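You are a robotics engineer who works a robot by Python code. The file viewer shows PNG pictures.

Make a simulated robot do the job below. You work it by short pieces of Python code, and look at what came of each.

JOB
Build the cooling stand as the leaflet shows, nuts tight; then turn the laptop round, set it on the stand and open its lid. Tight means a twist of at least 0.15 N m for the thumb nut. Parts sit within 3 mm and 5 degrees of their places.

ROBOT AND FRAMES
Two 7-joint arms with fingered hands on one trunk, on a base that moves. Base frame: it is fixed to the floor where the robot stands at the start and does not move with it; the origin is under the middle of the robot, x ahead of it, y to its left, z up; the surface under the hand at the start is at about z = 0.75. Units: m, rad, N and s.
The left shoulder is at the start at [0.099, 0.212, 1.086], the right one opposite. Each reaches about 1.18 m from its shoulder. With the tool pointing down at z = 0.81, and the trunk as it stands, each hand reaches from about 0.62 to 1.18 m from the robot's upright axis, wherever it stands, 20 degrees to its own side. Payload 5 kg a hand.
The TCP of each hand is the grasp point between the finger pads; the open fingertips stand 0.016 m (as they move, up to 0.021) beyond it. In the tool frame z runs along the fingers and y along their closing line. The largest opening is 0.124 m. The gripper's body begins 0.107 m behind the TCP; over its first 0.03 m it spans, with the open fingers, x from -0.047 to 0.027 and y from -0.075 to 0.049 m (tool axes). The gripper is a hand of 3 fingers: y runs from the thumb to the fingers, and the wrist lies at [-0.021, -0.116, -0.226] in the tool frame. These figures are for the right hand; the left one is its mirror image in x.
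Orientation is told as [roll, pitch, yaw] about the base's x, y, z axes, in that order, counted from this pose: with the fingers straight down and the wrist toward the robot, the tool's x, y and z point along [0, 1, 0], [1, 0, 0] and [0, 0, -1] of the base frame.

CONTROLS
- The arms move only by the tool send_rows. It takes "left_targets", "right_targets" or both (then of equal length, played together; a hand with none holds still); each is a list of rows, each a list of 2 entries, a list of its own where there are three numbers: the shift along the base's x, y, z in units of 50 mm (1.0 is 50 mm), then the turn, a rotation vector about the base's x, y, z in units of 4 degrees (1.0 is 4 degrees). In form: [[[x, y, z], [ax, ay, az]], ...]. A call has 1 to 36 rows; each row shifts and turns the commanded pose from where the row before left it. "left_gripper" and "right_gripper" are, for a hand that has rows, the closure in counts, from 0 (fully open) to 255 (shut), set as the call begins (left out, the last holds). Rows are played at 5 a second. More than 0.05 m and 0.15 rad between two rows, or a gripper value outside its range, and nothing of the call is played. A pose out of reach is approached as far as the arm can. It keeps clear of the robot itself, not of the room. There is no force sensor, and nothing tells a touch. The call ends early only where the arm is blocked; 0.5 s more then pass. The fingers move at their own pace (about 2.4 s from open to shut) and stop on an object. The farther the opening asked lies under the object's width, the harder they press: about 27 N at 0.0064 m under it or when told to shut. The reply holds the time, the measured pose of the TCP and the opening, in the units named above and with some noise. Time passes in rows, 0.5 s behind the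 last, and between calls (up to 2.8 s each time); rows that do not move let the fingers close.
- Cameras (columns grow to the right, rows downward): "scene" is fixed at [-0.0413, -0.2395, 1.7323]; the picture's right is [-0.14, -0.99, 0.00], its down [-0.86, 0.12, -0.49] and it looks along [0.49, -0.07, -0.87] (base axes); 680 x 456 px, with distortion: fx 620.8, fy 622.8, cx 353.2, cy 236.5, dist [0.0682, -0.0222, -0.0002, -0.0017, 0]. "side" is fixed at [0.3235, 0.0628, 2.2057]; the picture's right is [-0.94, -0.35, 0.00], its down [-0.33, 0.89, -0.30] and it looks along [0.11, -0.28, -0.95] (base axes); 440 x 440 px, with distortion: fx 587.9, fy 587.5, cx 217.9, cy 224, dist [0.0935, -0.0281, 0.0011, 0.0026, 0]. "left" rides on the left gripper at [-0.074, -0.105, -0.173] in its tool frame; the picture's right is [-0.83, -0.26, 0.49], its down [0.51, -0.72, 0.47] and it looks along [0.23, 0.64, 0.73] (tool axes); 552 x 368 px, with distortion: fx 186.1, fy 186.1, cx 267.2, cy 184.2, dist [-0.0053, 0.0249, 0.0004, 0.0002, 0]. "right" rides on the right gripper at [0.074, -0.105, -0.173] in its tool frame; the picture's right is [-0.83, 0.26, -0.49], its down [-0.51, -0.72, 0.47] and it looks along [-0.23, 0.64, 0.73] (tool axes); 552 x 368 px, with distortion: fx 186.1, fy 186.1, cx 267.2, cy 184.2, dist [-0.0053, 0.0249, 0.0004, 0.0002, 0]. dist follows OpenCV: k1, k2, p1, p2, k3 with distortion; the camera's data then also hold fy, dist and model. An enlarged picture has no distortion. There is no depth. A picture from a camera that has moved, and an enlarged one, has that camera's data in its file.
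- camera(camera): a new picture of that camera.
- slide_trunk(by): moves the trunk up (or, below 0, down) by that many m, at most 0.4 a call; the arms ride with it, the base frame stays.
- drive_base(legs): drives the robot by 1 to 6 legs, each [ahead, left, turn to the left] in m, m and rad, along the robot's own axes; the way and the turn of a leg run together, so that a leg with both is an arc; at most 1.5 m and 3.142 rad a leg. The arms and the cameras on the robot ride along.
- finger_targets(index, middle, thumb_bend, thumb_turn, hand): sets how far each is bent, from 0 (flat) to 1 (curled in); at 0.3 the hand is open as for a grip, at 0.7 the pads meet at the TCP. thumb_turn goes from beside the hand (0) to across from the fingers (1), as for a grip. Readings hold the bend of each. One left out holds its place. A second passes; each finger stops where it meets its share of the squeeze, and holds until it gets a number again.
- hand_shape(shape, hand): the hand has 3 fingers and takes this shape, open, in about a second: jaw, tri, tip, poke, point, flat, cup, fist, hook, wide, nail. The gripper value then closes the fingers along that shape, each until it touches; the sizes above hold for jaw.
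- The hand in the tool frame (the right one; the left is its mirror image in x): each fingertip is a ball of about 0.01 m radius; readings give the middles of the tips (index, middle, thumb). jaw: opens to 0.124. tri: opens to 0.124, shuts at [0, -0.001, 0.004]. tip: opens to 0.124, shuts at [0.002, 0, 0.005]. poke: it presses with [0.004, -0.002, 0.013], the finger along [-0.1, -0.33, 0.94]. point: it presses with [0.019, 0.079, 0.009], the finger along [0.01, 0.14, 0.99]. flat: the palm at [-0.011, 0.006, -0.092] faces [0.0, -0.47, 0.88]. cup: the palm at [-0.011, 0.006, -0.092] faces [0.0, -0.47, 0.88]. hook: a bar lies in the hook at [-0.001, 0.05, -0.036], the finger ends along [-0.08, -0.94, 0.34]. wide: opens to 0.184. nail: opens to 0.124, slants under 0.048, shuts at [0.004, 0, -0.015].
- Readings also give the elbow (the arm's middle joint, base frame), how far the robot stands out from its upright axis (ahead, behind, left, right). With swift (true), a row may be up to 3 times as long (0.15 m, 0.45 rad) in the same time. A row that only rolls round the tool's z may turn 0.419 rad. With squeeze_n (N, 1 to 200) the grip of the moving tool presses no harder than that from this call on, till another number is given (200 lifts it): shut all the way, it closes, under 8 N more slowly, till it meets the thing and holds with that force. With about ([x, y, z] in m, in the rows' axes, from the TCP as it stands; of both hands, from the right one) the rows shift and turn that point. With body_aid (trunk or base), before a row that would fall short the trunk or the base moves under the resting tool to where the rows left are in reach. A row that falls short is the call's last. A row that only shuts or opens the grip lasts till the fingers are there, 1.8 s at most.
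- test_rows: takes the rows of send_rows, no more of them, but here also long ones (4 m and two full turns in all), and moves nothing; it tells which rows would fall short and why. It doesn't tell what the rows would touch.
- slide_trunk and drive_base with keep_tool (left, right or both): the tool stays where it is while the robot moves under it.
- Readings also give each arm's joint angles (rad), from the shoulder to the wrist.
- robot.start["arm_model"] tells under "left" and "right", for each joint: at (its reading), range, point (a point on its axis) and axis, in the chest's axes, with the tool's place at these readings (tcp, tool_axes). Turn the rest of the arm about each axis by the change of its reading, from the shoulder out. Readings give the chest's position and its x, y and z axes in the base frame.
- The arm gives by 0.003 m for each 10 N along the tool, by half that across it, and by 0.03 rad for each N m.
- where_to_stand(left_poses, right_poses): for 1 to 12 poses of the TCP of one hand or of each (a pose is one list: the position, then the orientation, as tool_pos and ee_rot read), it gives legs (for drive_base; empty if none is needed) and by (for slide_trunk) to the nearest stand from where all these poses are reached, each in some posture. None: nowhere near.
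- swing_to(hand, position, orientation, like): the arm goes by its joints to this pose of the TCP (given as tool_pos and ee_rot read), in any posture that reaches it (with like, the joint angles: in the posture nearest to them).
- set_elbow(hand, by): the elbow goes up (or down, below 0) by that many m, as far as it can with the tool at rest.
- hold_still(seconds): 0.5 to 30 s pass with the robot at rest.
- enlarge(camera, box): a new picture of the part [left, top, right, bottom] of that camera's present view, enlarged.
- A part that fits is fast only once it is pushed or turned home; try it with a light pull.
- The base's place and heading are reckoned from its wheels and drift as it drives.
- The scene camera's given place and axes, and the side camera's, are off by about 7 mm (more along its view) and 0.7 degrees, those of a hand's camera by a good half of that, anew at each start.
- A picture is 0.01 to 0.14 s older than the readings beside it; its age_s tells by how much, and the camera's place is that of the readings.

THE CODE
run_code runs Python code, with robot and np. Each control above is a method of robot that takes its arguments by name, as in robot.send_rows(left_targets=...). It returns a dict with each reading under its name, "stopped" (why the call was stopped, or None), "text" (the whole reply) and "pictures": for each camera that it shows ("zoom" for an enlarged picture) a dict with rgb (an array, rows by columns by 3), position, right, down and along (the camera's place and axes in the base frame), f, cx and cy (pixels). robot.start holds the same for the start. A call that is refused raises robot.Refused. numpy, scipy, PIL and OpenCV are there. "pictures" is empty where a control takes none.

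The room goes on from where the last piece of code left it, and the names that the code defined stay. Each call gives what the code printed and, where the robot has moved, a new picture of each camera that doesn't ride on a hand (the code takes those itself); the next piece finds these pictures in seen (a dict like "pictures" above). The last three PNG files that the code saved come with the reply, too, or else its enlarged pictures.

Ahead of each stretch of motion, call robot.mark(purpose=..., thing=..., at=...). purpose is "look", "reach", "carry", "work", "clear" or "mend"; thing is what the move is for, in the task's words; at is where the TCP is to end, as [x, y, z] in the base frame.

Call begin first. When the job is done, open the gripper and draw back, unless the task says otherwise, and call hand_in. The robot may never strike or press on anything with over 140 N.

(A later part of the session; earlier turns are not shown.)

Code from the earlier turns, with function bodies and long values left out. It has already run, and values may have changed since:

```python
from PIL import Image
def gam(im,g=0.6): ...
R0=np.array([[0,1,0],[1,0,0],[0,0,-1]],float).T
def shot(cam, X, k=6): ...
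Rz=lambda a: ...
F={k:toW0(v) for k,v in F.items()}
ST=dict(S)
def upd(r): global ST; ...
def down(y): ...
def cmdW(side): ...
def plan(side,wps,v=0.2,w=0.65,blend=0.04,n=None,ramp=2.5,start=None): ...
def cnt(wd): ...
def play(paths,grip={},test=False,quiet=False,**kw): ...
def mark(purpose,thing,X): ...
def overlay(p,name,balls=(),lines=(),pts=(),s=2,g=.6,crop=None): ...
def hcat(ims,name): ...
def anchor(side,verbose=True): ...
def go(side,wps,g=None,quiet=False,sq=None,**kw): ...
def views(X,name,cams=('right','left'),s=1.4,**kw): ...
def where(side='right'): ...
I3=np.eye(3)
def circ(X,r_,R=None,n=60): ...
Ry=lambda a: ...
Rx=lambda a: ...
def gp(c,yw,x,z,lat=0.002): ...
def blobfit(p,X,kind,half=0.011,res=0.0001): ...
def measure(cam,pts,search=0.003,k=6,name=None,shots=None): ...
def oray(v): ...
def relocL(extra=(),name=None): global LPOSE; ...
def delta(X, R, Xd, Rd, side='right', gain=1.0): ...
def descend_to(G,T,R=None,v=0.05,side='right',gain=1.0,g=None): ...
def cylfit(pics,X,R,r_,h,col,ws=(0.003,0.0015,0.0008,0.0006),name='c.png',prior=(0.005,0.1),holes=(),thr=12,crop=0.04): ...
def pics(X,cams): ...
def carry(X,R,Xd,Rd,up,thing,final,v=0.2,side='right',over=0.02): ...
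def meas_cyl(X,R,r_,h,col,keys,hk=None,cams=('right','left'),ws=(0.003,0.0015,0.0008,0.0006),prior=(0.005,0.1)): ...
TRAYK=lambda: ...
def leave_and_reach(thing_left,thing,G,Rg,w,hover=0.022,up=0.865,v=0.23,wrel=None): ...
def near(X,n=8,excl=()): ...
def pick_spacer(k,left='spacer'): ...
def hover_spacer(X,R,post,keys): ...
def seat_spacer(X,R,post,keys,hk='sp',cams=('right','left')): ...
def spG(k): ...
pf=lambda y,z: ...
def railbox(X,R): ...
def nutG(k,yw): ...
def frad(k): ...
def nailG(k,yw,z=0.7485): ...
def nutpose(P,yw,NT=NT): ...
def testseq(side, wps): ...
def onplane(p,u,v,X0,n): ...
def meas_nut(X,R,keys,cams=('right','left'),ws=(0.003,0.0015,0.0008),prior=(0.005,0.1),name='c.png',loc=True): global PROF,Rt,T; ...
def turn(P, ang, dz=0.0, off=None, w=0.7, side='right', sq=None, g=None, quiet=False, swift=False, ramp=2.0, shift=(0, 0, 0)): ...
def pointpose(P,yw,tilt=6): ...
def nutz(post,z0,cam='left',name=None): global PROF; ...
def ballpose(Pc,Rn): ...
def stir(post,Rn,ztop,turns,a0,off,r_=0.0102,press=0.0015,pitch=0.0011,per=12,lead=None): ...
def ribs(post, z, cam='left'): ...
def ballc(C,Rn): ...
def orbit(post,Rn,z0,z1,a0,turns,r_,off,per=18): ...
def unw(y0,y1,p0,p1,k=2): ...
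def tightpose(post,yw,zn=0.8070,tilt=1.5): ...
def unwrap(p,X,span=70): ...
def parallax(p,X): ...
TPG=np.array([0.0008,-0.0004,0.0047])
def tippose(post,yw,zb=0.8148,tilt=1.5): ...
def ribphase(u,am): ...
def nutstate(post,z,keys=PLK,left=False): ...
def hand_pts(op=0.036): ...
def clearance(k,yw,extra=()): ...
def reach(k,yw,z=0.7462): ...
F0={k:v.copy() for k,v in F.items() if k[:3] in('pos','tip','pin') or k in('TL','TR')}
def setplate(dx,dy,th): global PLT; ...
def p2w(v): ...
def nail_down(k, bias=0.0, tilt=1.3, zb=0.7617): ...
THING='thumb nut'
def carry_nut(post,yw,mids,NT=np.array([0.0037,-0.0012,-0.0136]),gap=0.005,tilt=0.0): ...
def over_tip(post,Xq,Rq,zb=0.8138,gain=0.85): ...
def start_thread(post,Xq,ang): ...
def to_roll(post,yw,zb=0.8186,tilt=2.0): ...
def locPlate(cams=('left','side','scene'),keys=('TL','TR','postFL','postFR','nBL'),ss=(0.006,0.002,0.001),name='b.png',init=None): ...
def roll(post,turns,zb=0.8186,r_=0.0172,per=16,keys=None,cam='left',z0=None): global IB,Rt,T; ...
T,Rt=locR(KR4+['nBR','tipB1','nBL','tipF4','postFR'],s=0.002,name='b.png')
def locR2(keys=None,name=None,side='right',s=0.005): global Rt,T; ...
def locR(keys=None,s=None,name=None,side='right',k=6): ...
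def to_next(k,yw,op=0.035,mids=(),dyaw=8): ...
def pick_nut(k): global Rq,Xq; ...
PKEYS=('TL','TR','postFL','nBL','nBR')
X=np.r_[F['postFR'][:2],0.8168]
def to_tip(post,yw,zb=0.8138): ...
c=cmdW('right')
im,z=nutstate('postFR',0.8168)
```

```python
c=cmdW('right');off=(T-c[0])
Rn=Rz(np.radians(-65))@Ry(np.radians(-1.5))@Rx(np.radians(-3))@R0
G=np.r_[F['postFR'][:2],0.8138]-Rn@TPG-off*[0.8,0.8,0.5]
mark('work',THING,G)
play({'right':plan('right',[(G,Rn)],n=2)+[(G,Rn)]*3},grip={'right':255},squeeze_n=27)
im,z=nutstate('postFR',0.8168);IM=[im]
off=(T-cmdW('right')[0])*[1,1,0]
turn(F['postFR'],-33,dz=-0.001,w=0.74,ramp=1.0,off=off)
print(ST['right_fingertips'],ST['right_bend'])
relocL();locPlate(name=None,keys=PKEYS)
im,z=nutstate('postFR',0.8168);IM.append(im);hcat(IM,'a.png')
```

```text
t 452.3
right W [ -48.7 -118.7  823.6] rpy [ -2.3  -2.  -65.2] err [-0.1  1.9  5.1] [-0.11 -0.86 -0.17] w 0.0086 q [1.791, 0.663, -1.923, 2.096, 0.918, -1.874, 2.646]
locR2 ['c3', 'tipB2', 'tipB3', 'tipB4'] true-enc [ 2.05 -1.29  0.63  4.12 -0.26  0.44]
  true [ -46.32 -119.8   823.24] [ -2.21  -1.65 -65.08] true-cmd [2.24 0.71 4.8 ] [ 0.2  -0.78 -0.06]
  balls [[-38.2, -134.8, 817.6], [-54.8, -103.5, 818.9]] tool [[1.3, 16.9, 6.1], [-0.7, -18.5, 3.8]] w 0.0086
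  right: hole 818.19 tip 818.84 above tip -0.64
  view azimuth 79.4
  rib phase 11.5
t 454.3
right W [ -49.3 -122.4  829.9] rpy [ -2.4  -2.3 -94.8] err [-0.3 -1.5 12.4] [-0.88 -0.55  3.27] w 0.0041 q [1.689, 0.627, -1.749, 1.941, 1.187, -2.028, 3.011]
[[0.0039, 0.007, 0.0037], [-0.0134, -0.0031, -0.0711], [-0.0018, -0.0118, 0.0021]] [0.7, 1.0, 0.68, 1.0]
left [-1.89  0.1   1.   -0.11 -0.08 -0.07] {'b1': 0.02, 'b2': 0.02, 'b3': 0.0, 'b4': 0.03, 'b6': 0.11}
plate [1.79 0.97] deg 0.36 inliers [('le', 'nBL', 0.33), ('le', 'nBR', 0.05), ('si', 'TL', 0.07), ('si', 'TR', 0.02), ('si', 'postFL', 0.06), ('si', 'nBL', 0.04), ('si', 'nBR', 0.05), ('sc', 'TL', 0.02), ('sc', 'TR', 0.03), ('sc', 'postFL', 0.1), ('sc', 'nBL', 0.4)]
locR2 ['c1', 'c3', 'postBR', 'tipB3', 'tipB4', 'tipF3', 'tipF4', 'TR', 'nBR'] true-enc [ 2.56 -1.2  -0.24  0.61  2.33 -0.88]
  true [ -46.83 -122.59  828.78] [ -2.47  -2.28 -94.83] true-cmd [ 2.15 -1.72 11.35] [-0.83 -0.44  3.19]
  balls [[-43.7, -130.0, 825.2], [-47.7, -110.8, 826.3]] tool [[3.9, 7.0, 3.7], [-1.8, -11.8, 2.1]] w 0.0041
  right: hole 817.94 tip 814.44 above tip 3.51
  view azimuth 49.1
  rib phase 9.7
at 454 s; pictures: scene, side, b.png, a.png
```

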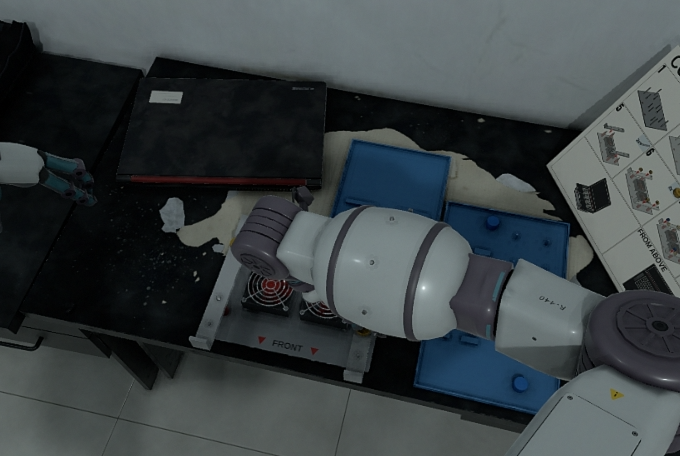

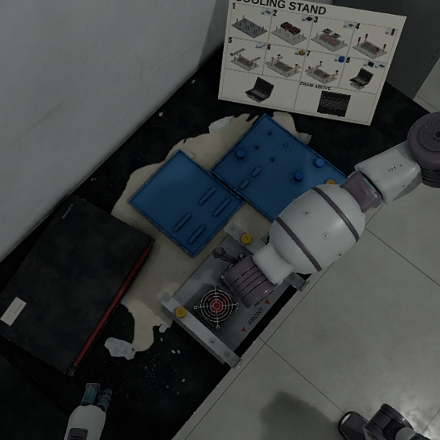

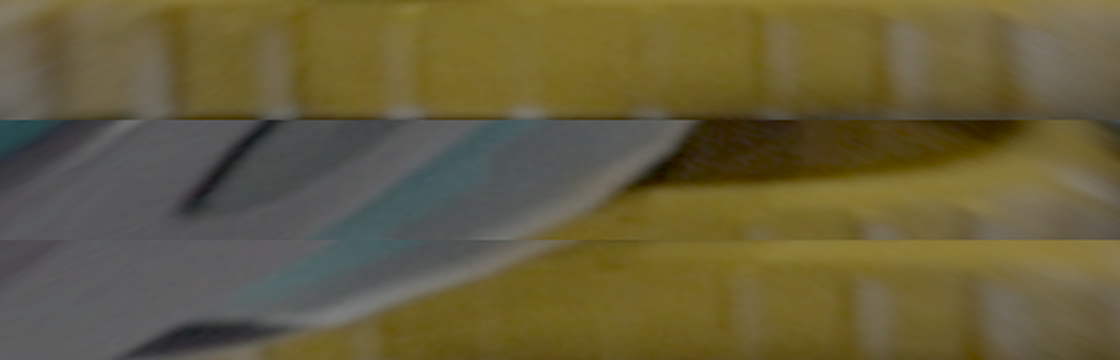

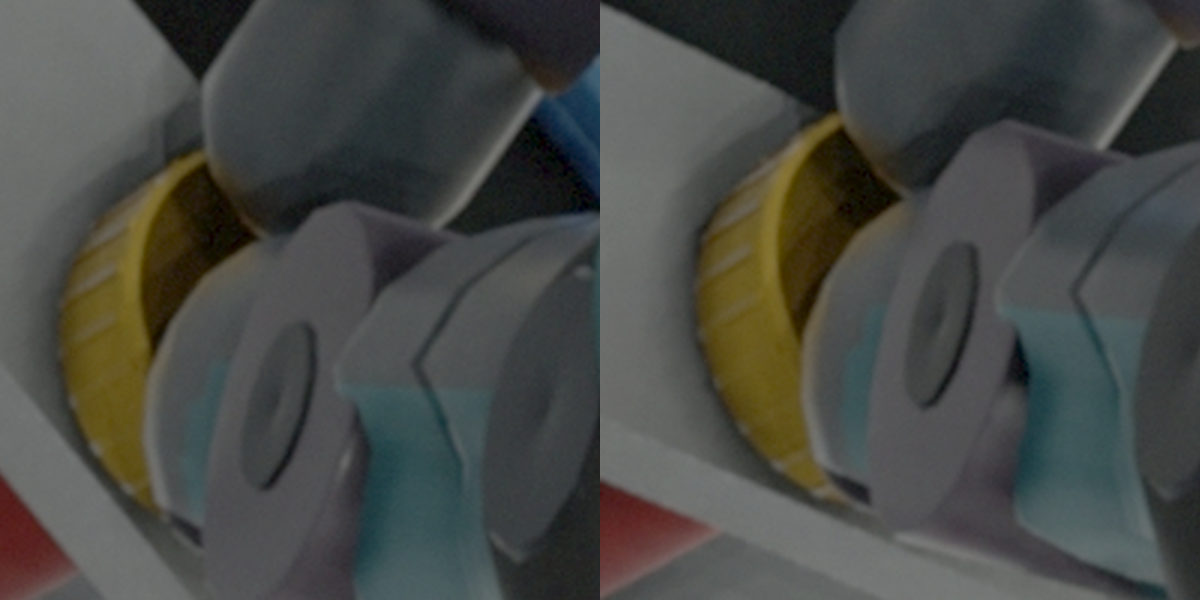

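```python
c=cmdW('right')
G,Rg=tippose('postFR',108,zb=0.8150)
mark('mend',THING,G)
up=[(c[0]+[0,0,h],c[1]) for h in (0.008,0.018,0.028)]
play({'right':up+plan('right',[(G+[0,0,0.034],down(np.radians(-10)),0.04),(G+[0,0,0.034],down(np.radians(60)),0.04),(G+[0,0,0.026],Rg)],v=0.1,w=0.72,start=up[-1])},grip={'right':cnt(0.034)},squeeze_n=22)
print(ST['right_fingertips'],ST['right_bend'])
relocL();locPlate(name=None,keys=PKEYS)
im,z=nutstate('postFR',0.8168);hcat([im],'a.png');print(F['postFR'],(T+Rt@TPG)*1000)
```

```text
t 460.7
right W [ -46.8 -118.6  848. ] rpy [  0.2  -1.8 110.9] err [-0.1  0.2  2.3] [0.24 0.29 2.89] w 0.0346 q [1.908, 0.955, -1.943, 1.847, 2.143, -0.915, -1.389]
[[0.0009, 0.0268, 0.0055], [-0.0129, -0.0042, -0.0575], [-0.0011, -0.0277, 0.0041]] [0.58, 0.93, 0.59, 1.0]
left [ 1.69 -0.04 -0.89  0.06  0.1   0.05] {'b1': 0.02, 'b2': 0.01, 'b3': 0.07, 'b4': 0.08, 'b6': 0.03}
plate [1.83 0.94] deg 0.36 inliers [('le', 'postFL', 0.39), ('le', 'nBL', 0.27), ('si', 'TL', 0.08), ('si', 'TR', 0.07), ('si', 'postFL', 0.05), ('si', 'nBL', 0.08), ('si', 'nBR', 0.03), ('sc', 'TL', 0.08), ('sc', 'TR', 0.03), ('sc', 'postFL', 0.12), ('sc', 'nBL', 0.05)]
locR2 ['postBL', 'postBR', 'postFR', 'tipF1', 'tipF3', 'tipF4', 'TL', 'TR', 'nBR', 'nFR'] true-enc [ 0.74 -1.62 -0.79  0.97  2.2  -2.54]
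  true [ -45.2  -118.41  845.51] [  0.25  -1.91 110.8 ] true-cmd [ 1.55  0.38 -0.2 ] [0.3  0.37 2.81]
  balls [[-55.6, -93.5, 840.9], [-34.4, -143.8, 840.5]] tool [[0.9, 26.8, 5.5], [-1.1, -27.7, 4.1]] w 0.0346
  right: hole 816.99 tip 816.41 above tip 0.58
  view azimuth -100.8
  rib phase 10.9
[-0.0474 -0.1193  0.8163] [ -45.88   -118.925   840.7987]
at 461 s; pictures: scene, side, b.png, a.png
```

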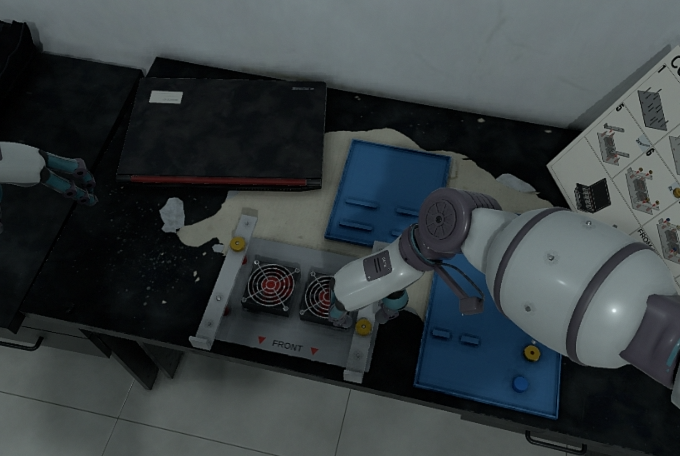

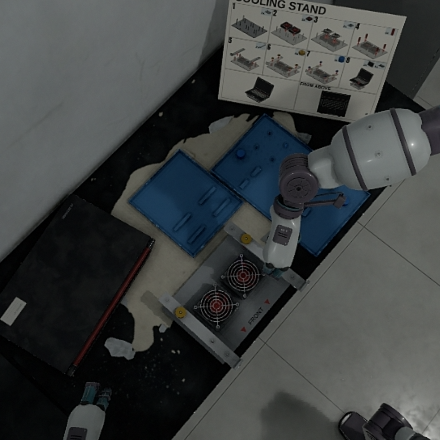

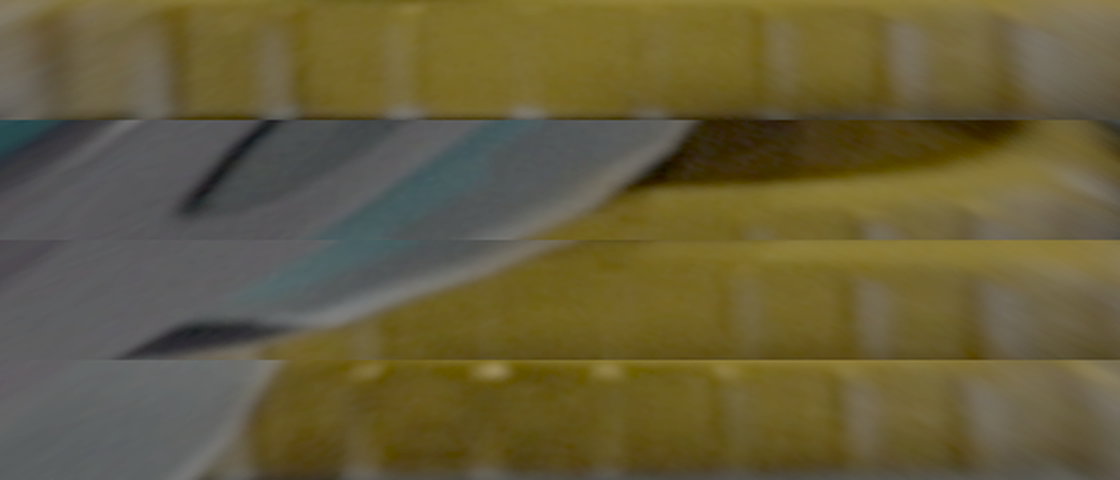

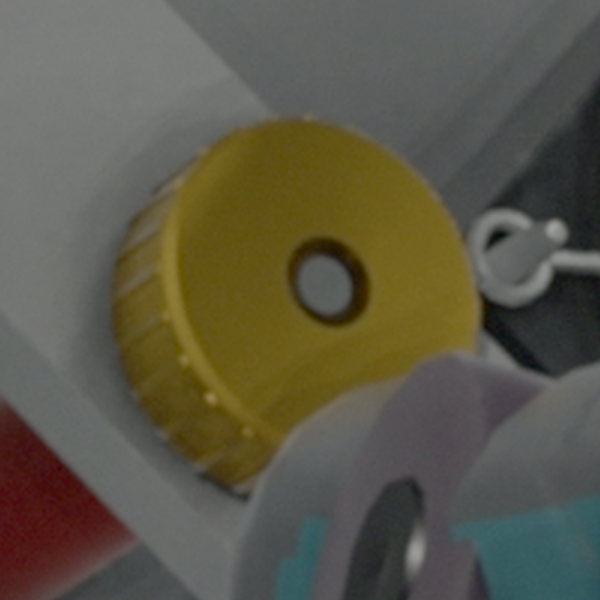

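```python
anchor('right')
G,Rg=tippose('postFR',107,zb=0.8148)
c=cmdW('right');d=G-c[0];d[:2]*=0.85
mark('reach',THING,G)
go('right',[(c[0]+d*[1,1,0.5],Rg,0.006),(c[0]+d,Rg)],v=0.06,quiet=True)
UW=[];im,z=nutstate('postFR',0.8168);C=T+Rt@TPG;print(F['postFR'],C*1000)
c=cmdW('right');d=np.r_[F['postFR'][:2],0.8148]-C;d*=0.7
mark('work',THING,G)
play({'right':[(c[0]+d,c[1])]*4},grip={'right':255},squeeze_n=20)
im,z=nutstate('postFR',0.8168);IM=[im];hcat(IM,'a.png')
```

```text
anchor right [ -45.2  -118.41  845.51] [  0.25  -1.91 110.8 ] shift [ 1.55  0.38 -0.2 ] [0.3  0.37 2.81]
locR2 ['postBR', 'postFR', 'tipB1', 'tipB4', 'tipF1', 'tipF3', 'tipF4', 'TL', 'TR', 'nBR', 'nFR'] true-enc [ 1.61 -1.78 -0.38  2.35  0.62 -0.18]
  true [ -46.25 -119.52  818.84] [ -0.19  -1.38 107.02] true-cmd [ 0.23 -0.75 -0.67] [-0.06 -0.22  0.01]
  balls [[-55.0, -94.0, 814.0], [-37.1, -145.6, 814.1]] tool [[0.9, 26.8, 5.5], [-1.1, -27.7, 4.1]] w 0.0346
  right: hole 816.73 tip 816.14 above tip 0.60
  view azimuth -105.8
  rib phase 10.6
[-0.0474 -0.1193  0.8163] [ -46.9142 -120.0227  814.1271]
t 463.8
right W [ -48.6 -117.1  830. ] rpy [ -0.1  -1.1 107.3] err [-1.8  1.2 10. ] [-0.31 -0.2   0.27] w 0.0105 q [1.892, 0.955, -1.969, 1.85, 2.108, -0.84, -1.339]
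locR2 ['postBL', 'postBR', 'tipB4', 'tipF1', 'tipF4', 'b1', 'TL', 'TR', 'nBR'] true-enc [-0.45 -1.8  -0.7   2.99  0.86  0.06]
  true [ -45.94 -117.52  828.36] [ -0.24  -1.3  107.2 ] true-cmd [0.87 0.75 8.38] [-0.12 -0.29  0.2 ]
  balls [[-51.3, -109.8, 825.5], [-42.5, -127.9, 826.4]] tool [[2.8, 8.9, 3.0], [-0.2, -11.0, 1.7]] w 0.0105
  right: hole 817.65 tip 814.80 above tip 2.85
  view azimuth -105.8
  rib phase 4.8
at 464 s; pictures: scene, side, b.png, a.png
```

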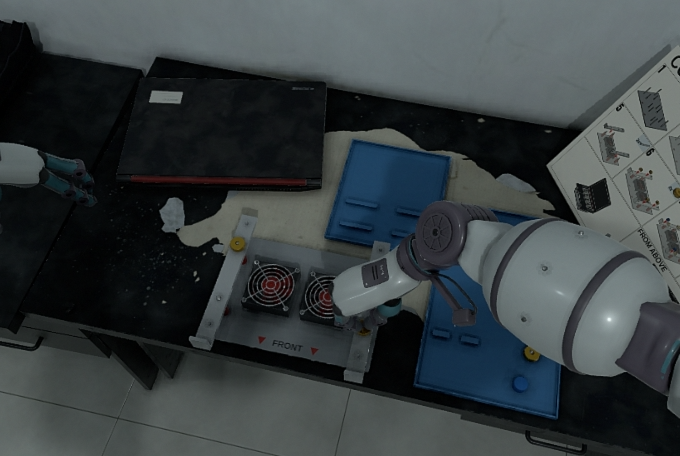

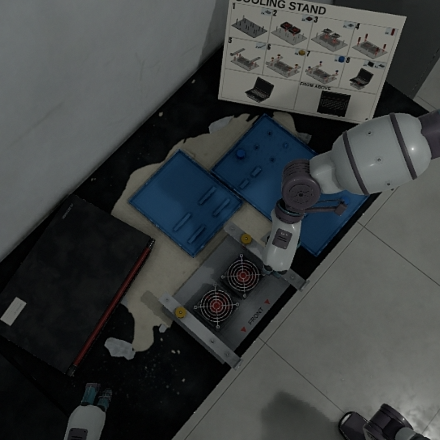

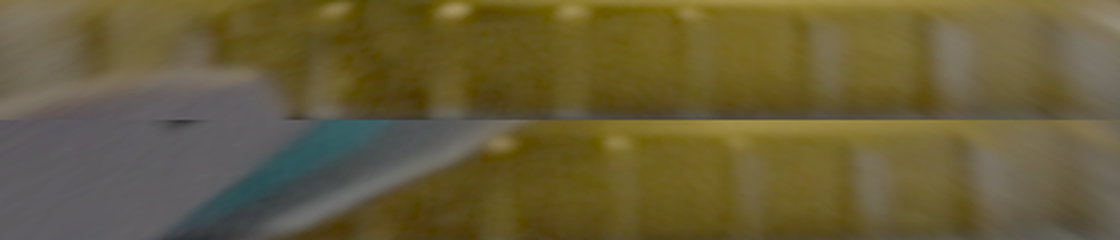

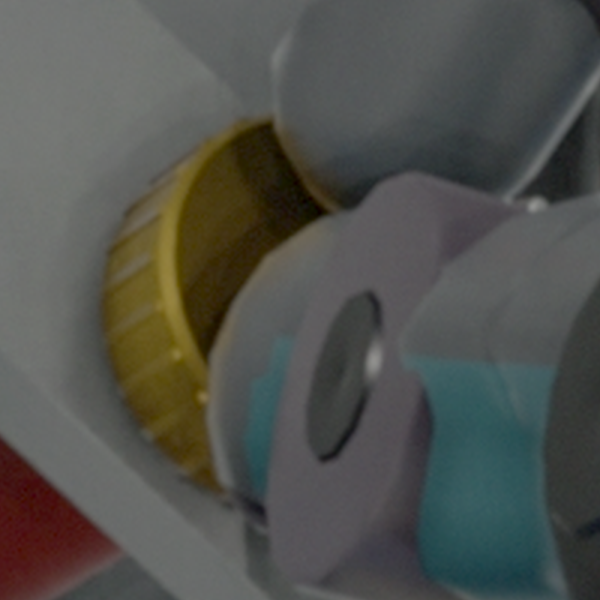

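```python
c=cmdW('right')
mark('mend',THING,c[0])
play({'right':[(c[0]+[0,0,h],c[1]) for h in (0.006,0.008,0.008,0.008,0.004,0.0,-0.0005)]},grip={'right':cnt(0.033)},quiet=True)
UW=[];im,z=nutstate('postFR',0.8168);C=T+Rt@TPG;print(F['postFR'],C*1000)
c=cmdW('right');d=(np.r_[F['postFR'][:2],0.8143]-C)*0.7
mark('work',THING,c[0])
play({'right':[(c[0]+d,c[1])]*3},grip={'right':cnt(0.022)},squeeze_n=27)
im,z=nutstate('postFR',0.8168);IM=[im];hcat(IM,'a.png');print(ST['right_bend'])
```

```text
locR2 ['postBR', 'postFL', 'postFR', 'tipB1', 'tipB4', 'tipF2', 'tipF4', 'TL', 'TR', 'nBR', 'nFR'] true-enc [ 0.25 -1.74  0.12  0.14  1.02 -1.5 ]
  true [ -47.48 -118.49  819.4 ] [ -0.06  -1.29 107.01] true-cmd [-0.68 -0.21 -0.08] [-0.18 -0.12  0.01]
  balls [[-56.8, -92.5, 815.0], [-38.7, -145.4, 814.8]] tool [[1.3, 27.5, 5.0], [-0.5, -28.4, 4.0]] w 0.0342
  right: hole 816.91 tip 816.31 above tip 0.60
  view azimuth -106.3
  rib phase 2.9
[-0.0474 -0.1193  0.8163] [ -48.1538 -118.999   814.6881]
t 467.1
right W [ -47.9 -119.9  821.8] rpy [ -0.2  -1.3 107.1] err [-1.6 -1.4  2.6] [-0.11 -0.26  0.1 ] w 0.0209 q [1.876, 0.955, -1.962, 1.845, 2.103, -0.838, -1.344]
locR2 ['postBL', 'postBR', 'postFR', 'tipB2', 'tipB3', 'tipF3', 'tipF4', 'TR', 'nBR', 'nFR'] true-enc [ 0.68 -0.84 -0.11  0.4   1.17  0.26]
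  true [ -46.04 -119.07  821.23] [ -0.17  -1.16 106.99] true-cmd [ 0.23 -0.56  2.02] [-0.28 -0.26 -0.01]
  balls [[-54.7, -103.1, 817.7], [-41.1, -135.8, 817.7]] tool [[3.6, 17.7, 3.9], [0.2, -17.5, 3.2]] w 0.0209
  right: hole 816.80 tip 816.32 above tip 0.47
  view azimuth -105.9
  rib phase 5.4
[0.66, 0.99, 0.64, 1.0]
at 467 s; pictures: scene, side, b.png, a.png
```

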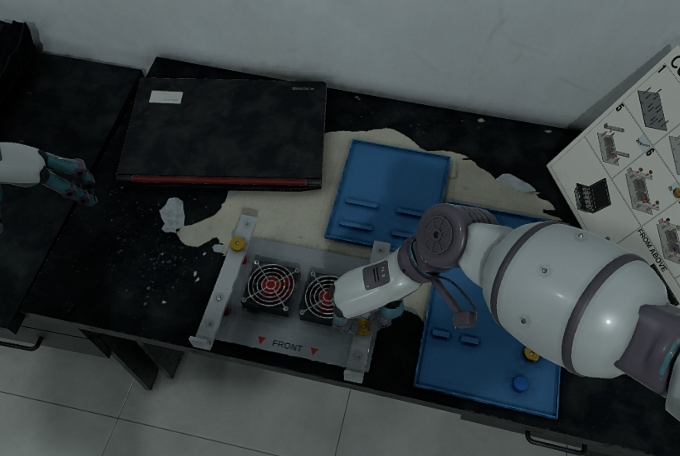

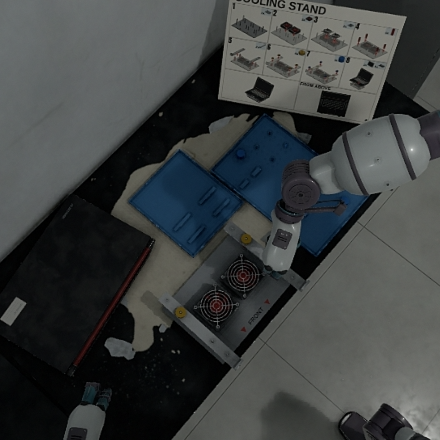

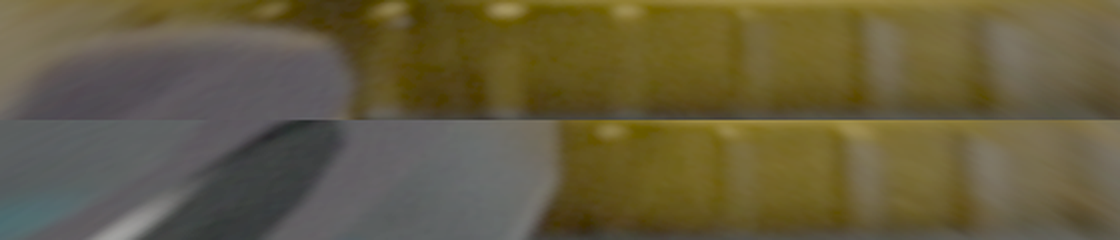

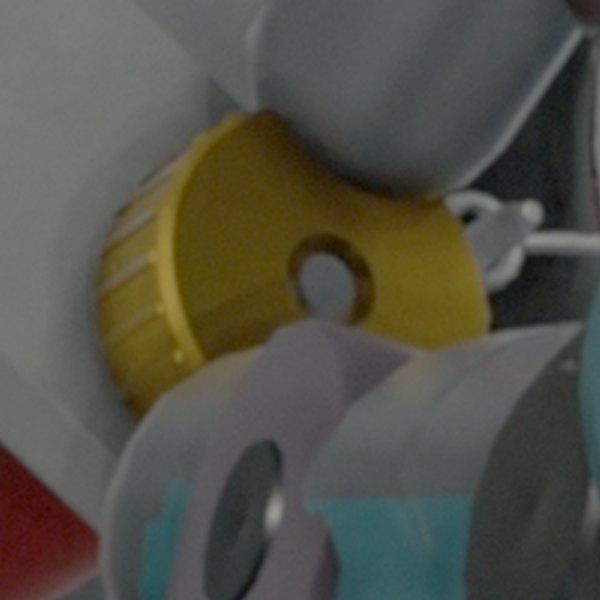

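```python
off=(T-cmdW('right')[0])*[1,1,0]
c=cmdW('right');mark('work',THING,c[0])
turn(F['postFR'],-12,dz=-0.0025,w=0.5,ramp=1.0,off=off)
print(ST['right_fingertips'],ST['right_bend'])
im,z=nutstate('postFR',0.8168);IM.append(im);hcat(IM,'a.png')
```

```text
t 468.2
right W [ -48.4 -118.5  821.2] rpy [ 0.  -1.5 95. ] err [-2.2  0.3  4.4] [-0.05  0.    0.02] w 0.0209 q [1.894, 0.993, -2.004, 1.899, 2.033, -0.689, -1.134]
[[0.0011, 0.0181, 0.0051], [-0.0132, -0.0037, -0.0634], [0.0002, -0.0198, 0.0031]] [0.64, 0.96, 0.63, 1.0]
locR2 ['postBL', 'postFR', 'tipB1', 'tipB4', 'TL', 'TR', 'nFR'] true-enc [ 0.68 -0.27 -1.57  4.09 -1.44 -0.39]
  true [ -46.24 -118.7   816.9 ] [-0.19 -1.54 95.11] true-cmd [0.01 0.1  0.2 ] [ 0.06 -0.18  0.11]
  balls [[-48.9, -100.6, 812.3], [-44.7, -138.3, 813.3]] tool [[1.1, 18.1, 5.1], [0.2, -19.8, 3.1]] w 0.0209
  right: hole 815.67 tip 815.19 above tip 0.48
  view azimuth -117.8
  rib phase 14.6
at 471 s; pictures: scene, side, b.png, a.png
```

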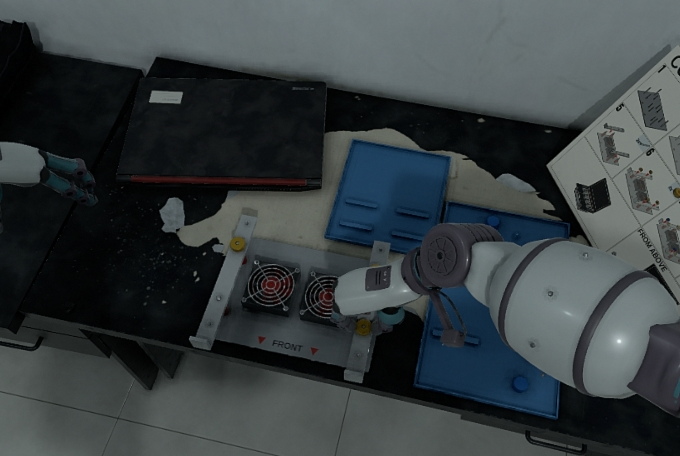

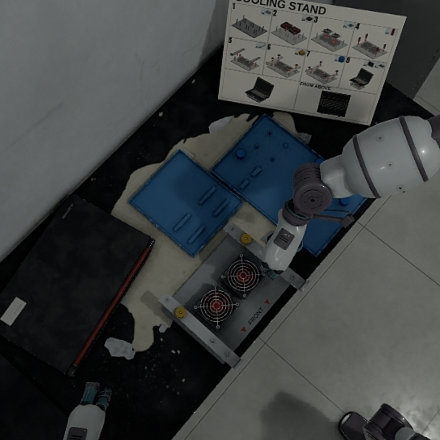

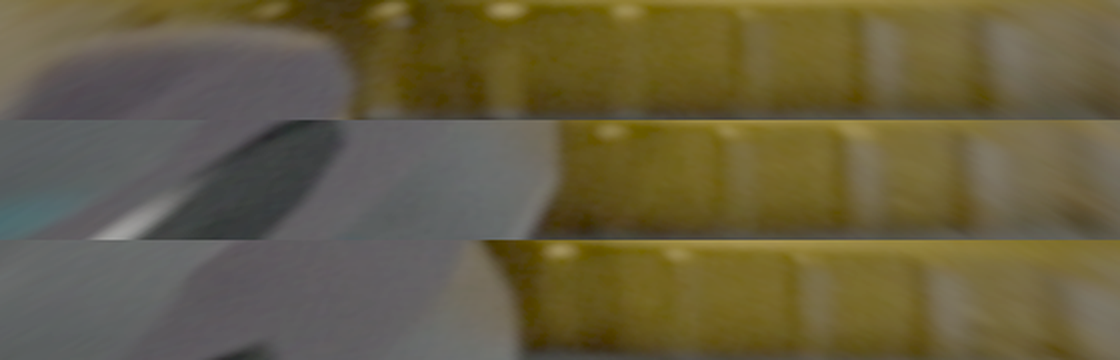

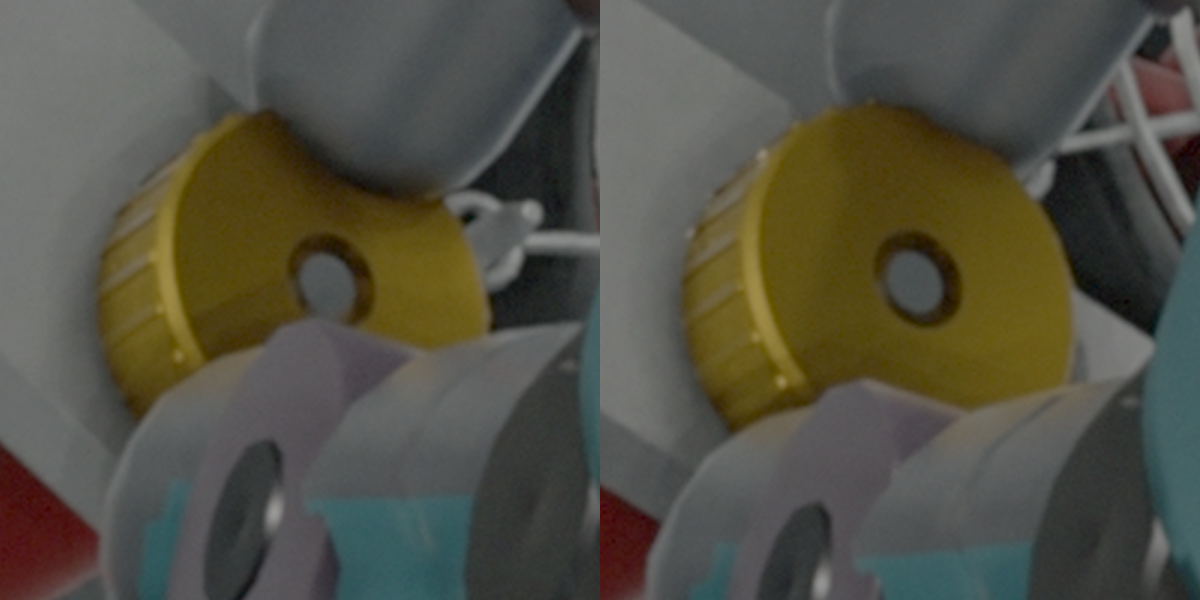

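```python
r=robot.camera(camera='right');print([k for k in r.keys()]);print(r['text'][:900])
im,z=nutstate('postFR',0.8168);IM.append(im);hcat(IM,'a.png')
```

```text
['stopped', 'text', 'taken', 'pictures']
taken
locR2 ['postBR', 'postFL', 'postFR', 'tipF1', 'b5', 'TL', 'TR', 'nBR', 'nFR'] true-enc [-0.63 -0.82 -0.91  2.75  0.45  0.65]
  true [ -46.93 -119.12  820.5 ] [-0.1  -1.42 95.05] true-cmd [-0.69 -0.33  3.79] [-0.07 -0.11  0.05]
  balls [[-49.6, -101.1, 815.8], [-45.4, -138.8, 816.9]] tool [[1.1, 18.1, 5.1], [0.2, -19.8, 3.1]] w 0.0209
  right: hole 816.68 tip 816.33 above tip 0.35
  view azimuth -118.0
  rib phase 1.8
at 473 s; pictures: b.png, a.png
```

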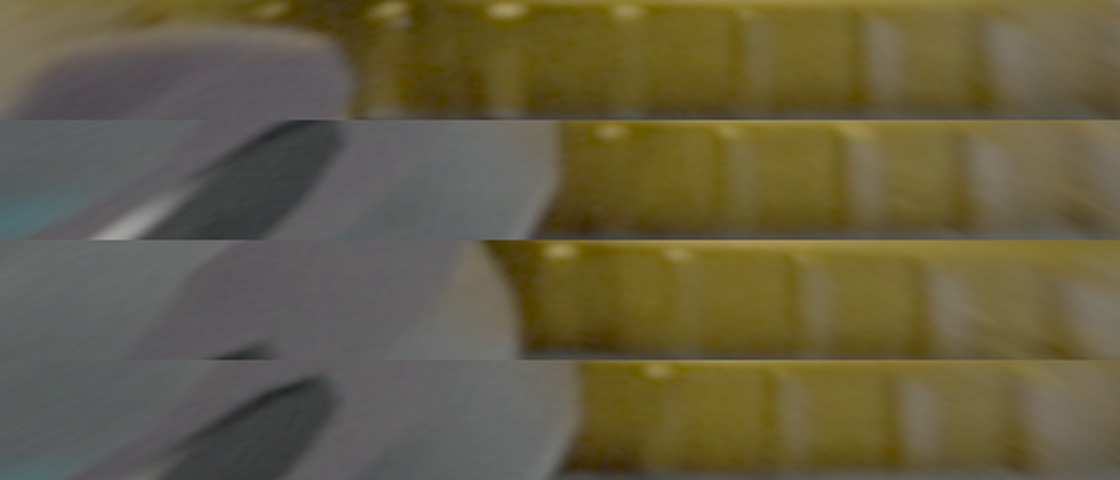

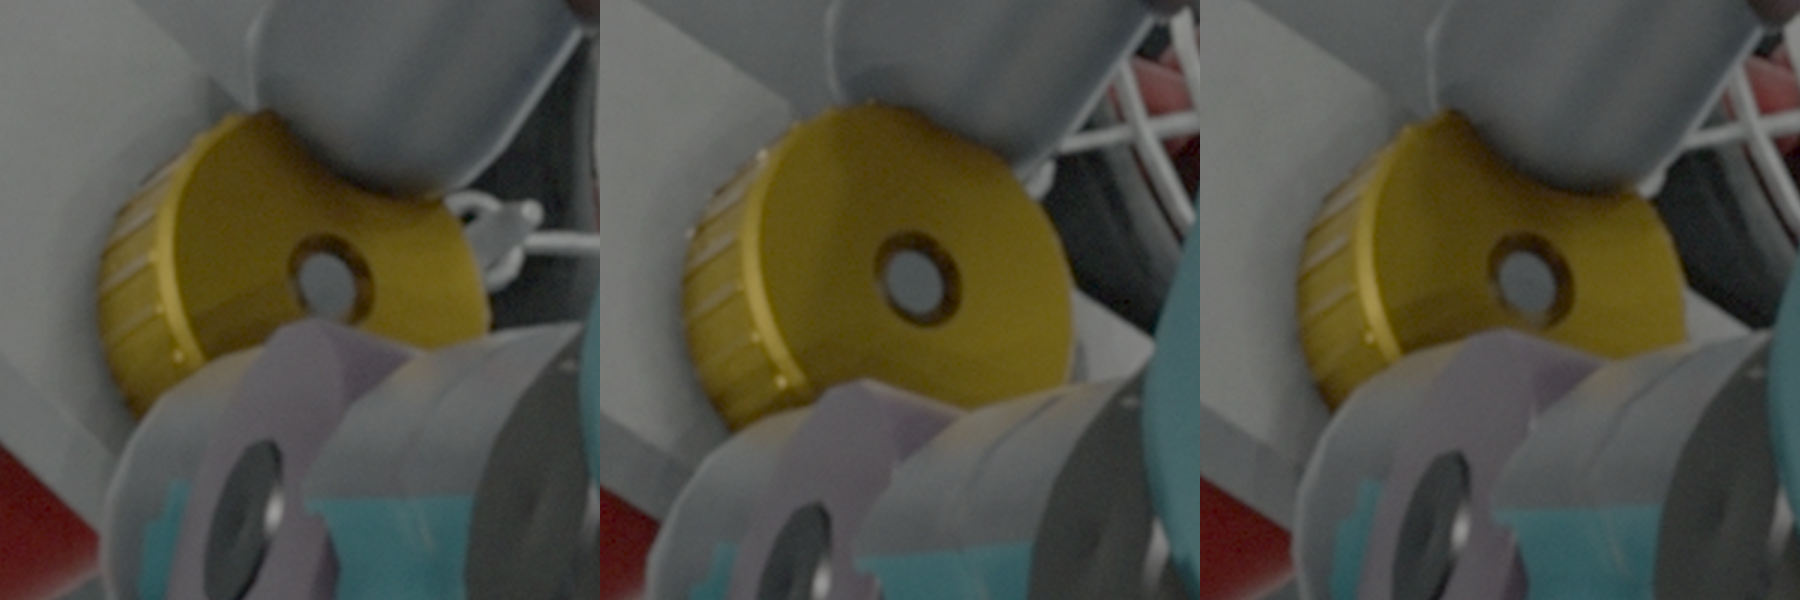

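```python
c=cmdW('right')
mark('mend',THING,c[0]+[0,0,0.012])
Rn=down(np.radians(100))@I3
Gs=np.r_[F['postFR'][:2],0.8290]-Rn@np.array([0.002,-0.0005,0.0045])-np.r_[(T-c[0])[:2],0]*0.5
play({'right':plan('right',[(Gs,Rn)],n=3)+[(Gs,Rn)]*2},grip={'right':255},squeeze_n=200)
print(ST['right_fingertips'],ST['right_bend'])
locR2();tips=np.array(ST['right_fingertips']);print((T+tips@Rt.T)*1000,F['postFR'])
relocL()
views(np.r_[F['postFR'][:2],0.82],'a.png',cams=('right','scene'),s=1.4,balls=[(T+Rt@tips[i],0.0107) for i in (0,2)])
```

```text
t 474.2
right W [ -48.2 -120.1  830.1] rpy [  0.1   0.3 100.1] err [-3.1 -1.8 -3.4] [-0.29  0.08  0.05] w 0.0118 q [1.941, 0.976, -2.018, 1.899, 2.044, -0.756, -1.18]
[[0.0034, 0.0103, 0.0041], [-0.0124, -0.0023, -0.0712], [-0.0034, -0.009, 0.0013]] [0.7, 1.0, 0.67, 1.0]
locR2 ['postBL', 'postFL', 'tipB3', 'b5', 'b6'] true-enc [ 0.62 -2.08  1.56 -2.29  0.81 -1.45]
  true [ -46.07 -121.28  830.78] [  0.26   0.44 100.  ] true-cmd [-0.91 -2.95 -2.72] [-0.48  0.18 -0.  ]
[[ -51.2185 -111.7564  826.6153]
 [ -33.2323 -120.7968  901.9363]
 [ -41.1619 -129.5589  829.5313]] [-0.0474 -0.1193  0.8163]
left [ 0.87 -0.28  0.12 -0.28 -0.08 -0.03] {'b1': 0.03, 'b2': 0.02, 'b3': 0.04, 'b4': 0.08, 'b6': 0.05}
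at 474 s; pictures: scene, side, a.png
```

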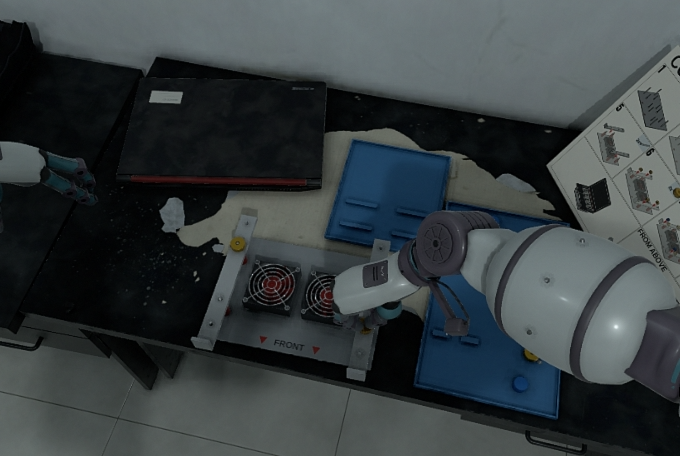

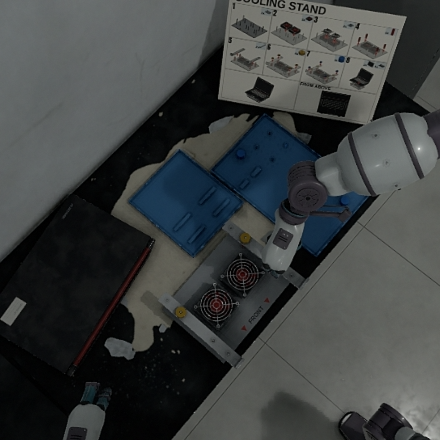

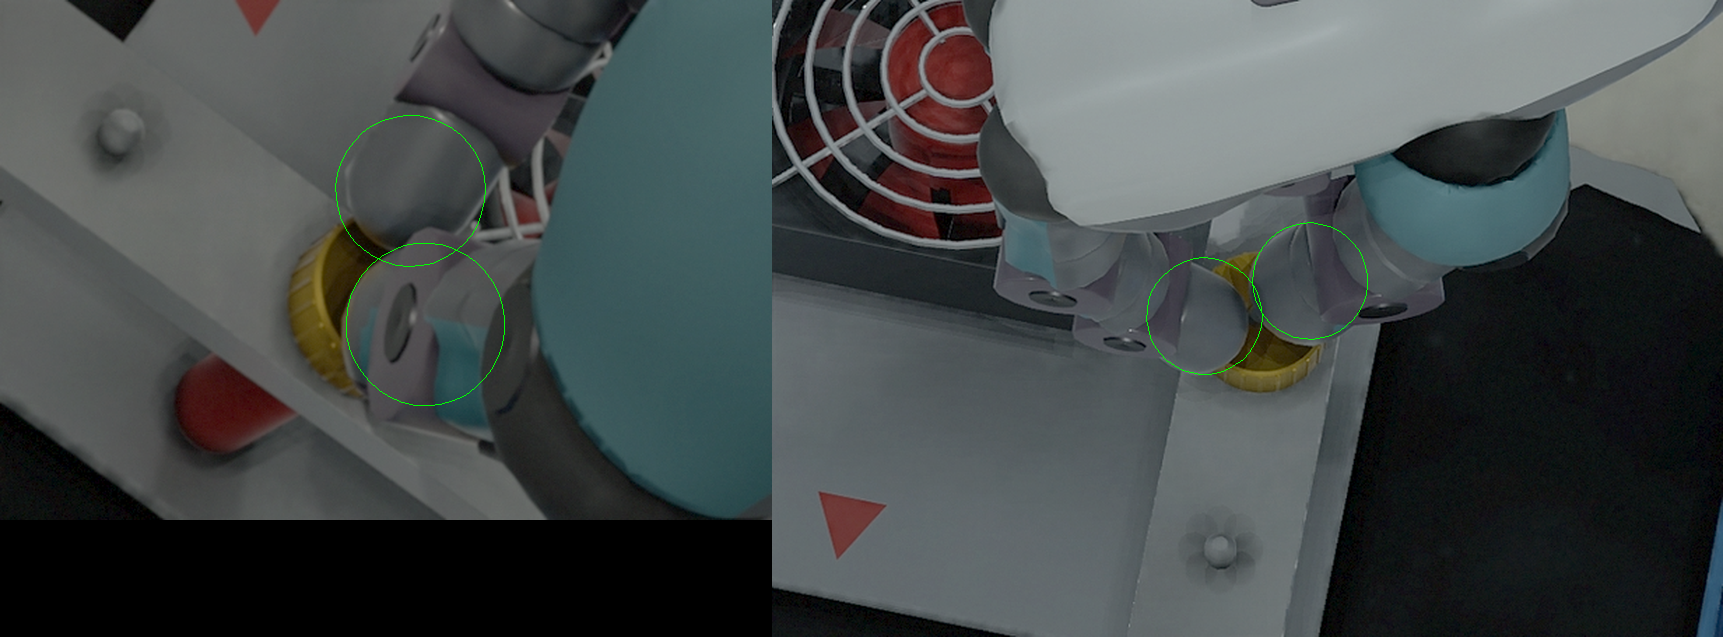

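```python
locPlate(name='b.png',keys=PKEYS);locR2()
c=cmdW('right');tips=np.array(ST['right_fingertips']);M=T+Rt@((tips[0]+tips[2])/2);print(M*1000,F['postFR'])
Tc=T.copy()
```

```text
plate [ 3.61 -0.22] deg 1.19 inliers [('le', 'nBL', 0.23), ('si', 'TL', 0.08), ('si', 'TR', 0.06), ('si', 'postFL', 0.05), ('si', 'nBL', 0.05), ('si', 'nBR', 0.05), ('sc', 'TL', 0.1), ('sc', 'TR', 0.08), ('sc', 'postFL', 0.11), ('sc', 'nBL', 0.04)]
locR2 ['postBR', 'tipF4', 'b5', 'b6', 'TL', 'TR', 'nBR'] true-enc [ 0.59 -1.13 -0.7   1.7   0.2  -1.68]
  true [ -46.1  -120.33  828.51] [ 0.19  0.22 99.99] true-cmd [-0.94 -2.01 -4.99] [-0.25  0.15 -0.01]
[ -46.216  -119.7042  825.8087] [-0.0438 -0.1212  0.8163]
at 474 s; pictures: b.png
```

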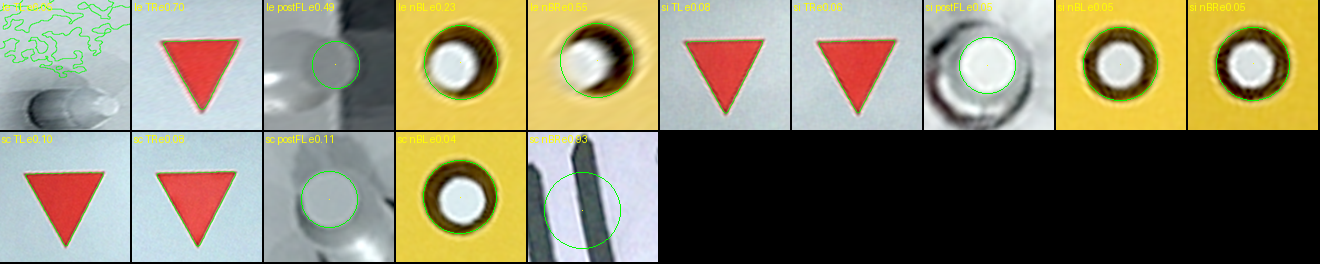

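```python
c=cmdW('right')
tgt=np.r_[T[:2]+(F['postFR']-M)[:2]*0.6,0.8115]
mark('work',THING,np.r_[tgt[:2],0.826])
r=play({'right':plan('right',[(tgt,c[1])],n=5)})
print(r['stopped'],ST['right_fingertips'],ST['right_bend'])
relocL();locPlate(name=None,keys=PKEYS);locR2();tips=np.array(ST['right_fingertips']);print((T+tips@Rt.T)*1000,F['postFR'])
def phase(post,z=0.8168):
    X=np.r_[F[post][:2],z];p=shot('right',X-[0,0,0.004],6);u,am=unwrap(p,X);UW.append(u)
    Image.fromarray(gam(np.vstack(UW[-6:]),0.5)).resize((1120,120*len(UW[-6:])),Image.LANCZOS).save('b.png')
    print('rib phase %.1f az %.1f'%(ribphase(u,am),am));return overlay(p,None,s=3,crop=(X-[0,0,0.004],300),g=.55)
UW=[];IM=[phase('postFR')]
views(np.r_[F['postFR'][:2],0.82],'a.png',cams=('right','scene'),s=1.4,balls=[(T+Rt@tips[i],0.0107) for i in (0,2)])
```

```text
t 475.4
right W [ -48.2 -118.3  828.7] rpy [-0.5  0.3 99.9] err [-3.5  3.  17.2] [-0.18 -0.54 -0.12] w 0.0129 q [1.925, 0.974, -2.005, 1.89, 2.039, -0.752, -1.187]
None [[0.0045, 0.0089, 0.0028], [-0.0124, -0.0023, -0.0712], [-0.0032, -0.0105, 0.0008]] [0.71, 1.0, 0.66, 1.0]
left [-3.28  0.27  0.26 -0.07 -0.15 -0.  ] {'b1': 0.03, 'b2': 0.04, 'b3': 0.05, 'b4': 0.04, 'b6': 0.29}
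plate [ 3.96 -0.4 ] deg 1.33 inliers [('le', 'TR', 0.35), ('le', 'nBL', 0.26), ('si', 'TL', 0.04), ('si', 'TR', 0.02), ('si', 'postFL', 0.01), ('si', 'nBL', 0.02), ('si', 'nBR', 0.02), ('sc', 'TL', 0.08), ('sc', 'TR', 0.05), ('sc', 'postFL', 0.15), ('sc', 'nBL', 0.05)]
locR2 ['postBR', 'postFL', 'tipF4', 'b5', 'b6', 'TL', 'TR', 'nBR'] true-enc [ 0.42 -0.4  -0.29  1.92  1.73 -2.29]
  true [ -45.31 -119.29  827.63] [-0.52  0.15 99.93] true-cmd [-0.63  1.93 16.13] [-0.06 -0.54 -0.07]
[[ -51.2528 -111.2997  824.7624]
 [ -33.3704 -119.3389  898.9422]
 [ -40.341  -129.0784  826.8837]] [-0.0432 -0.1215  0.8163]
rib phase 10.4 az -116.0
at 475 s; pictures: scene, side, b.png, a.png
```

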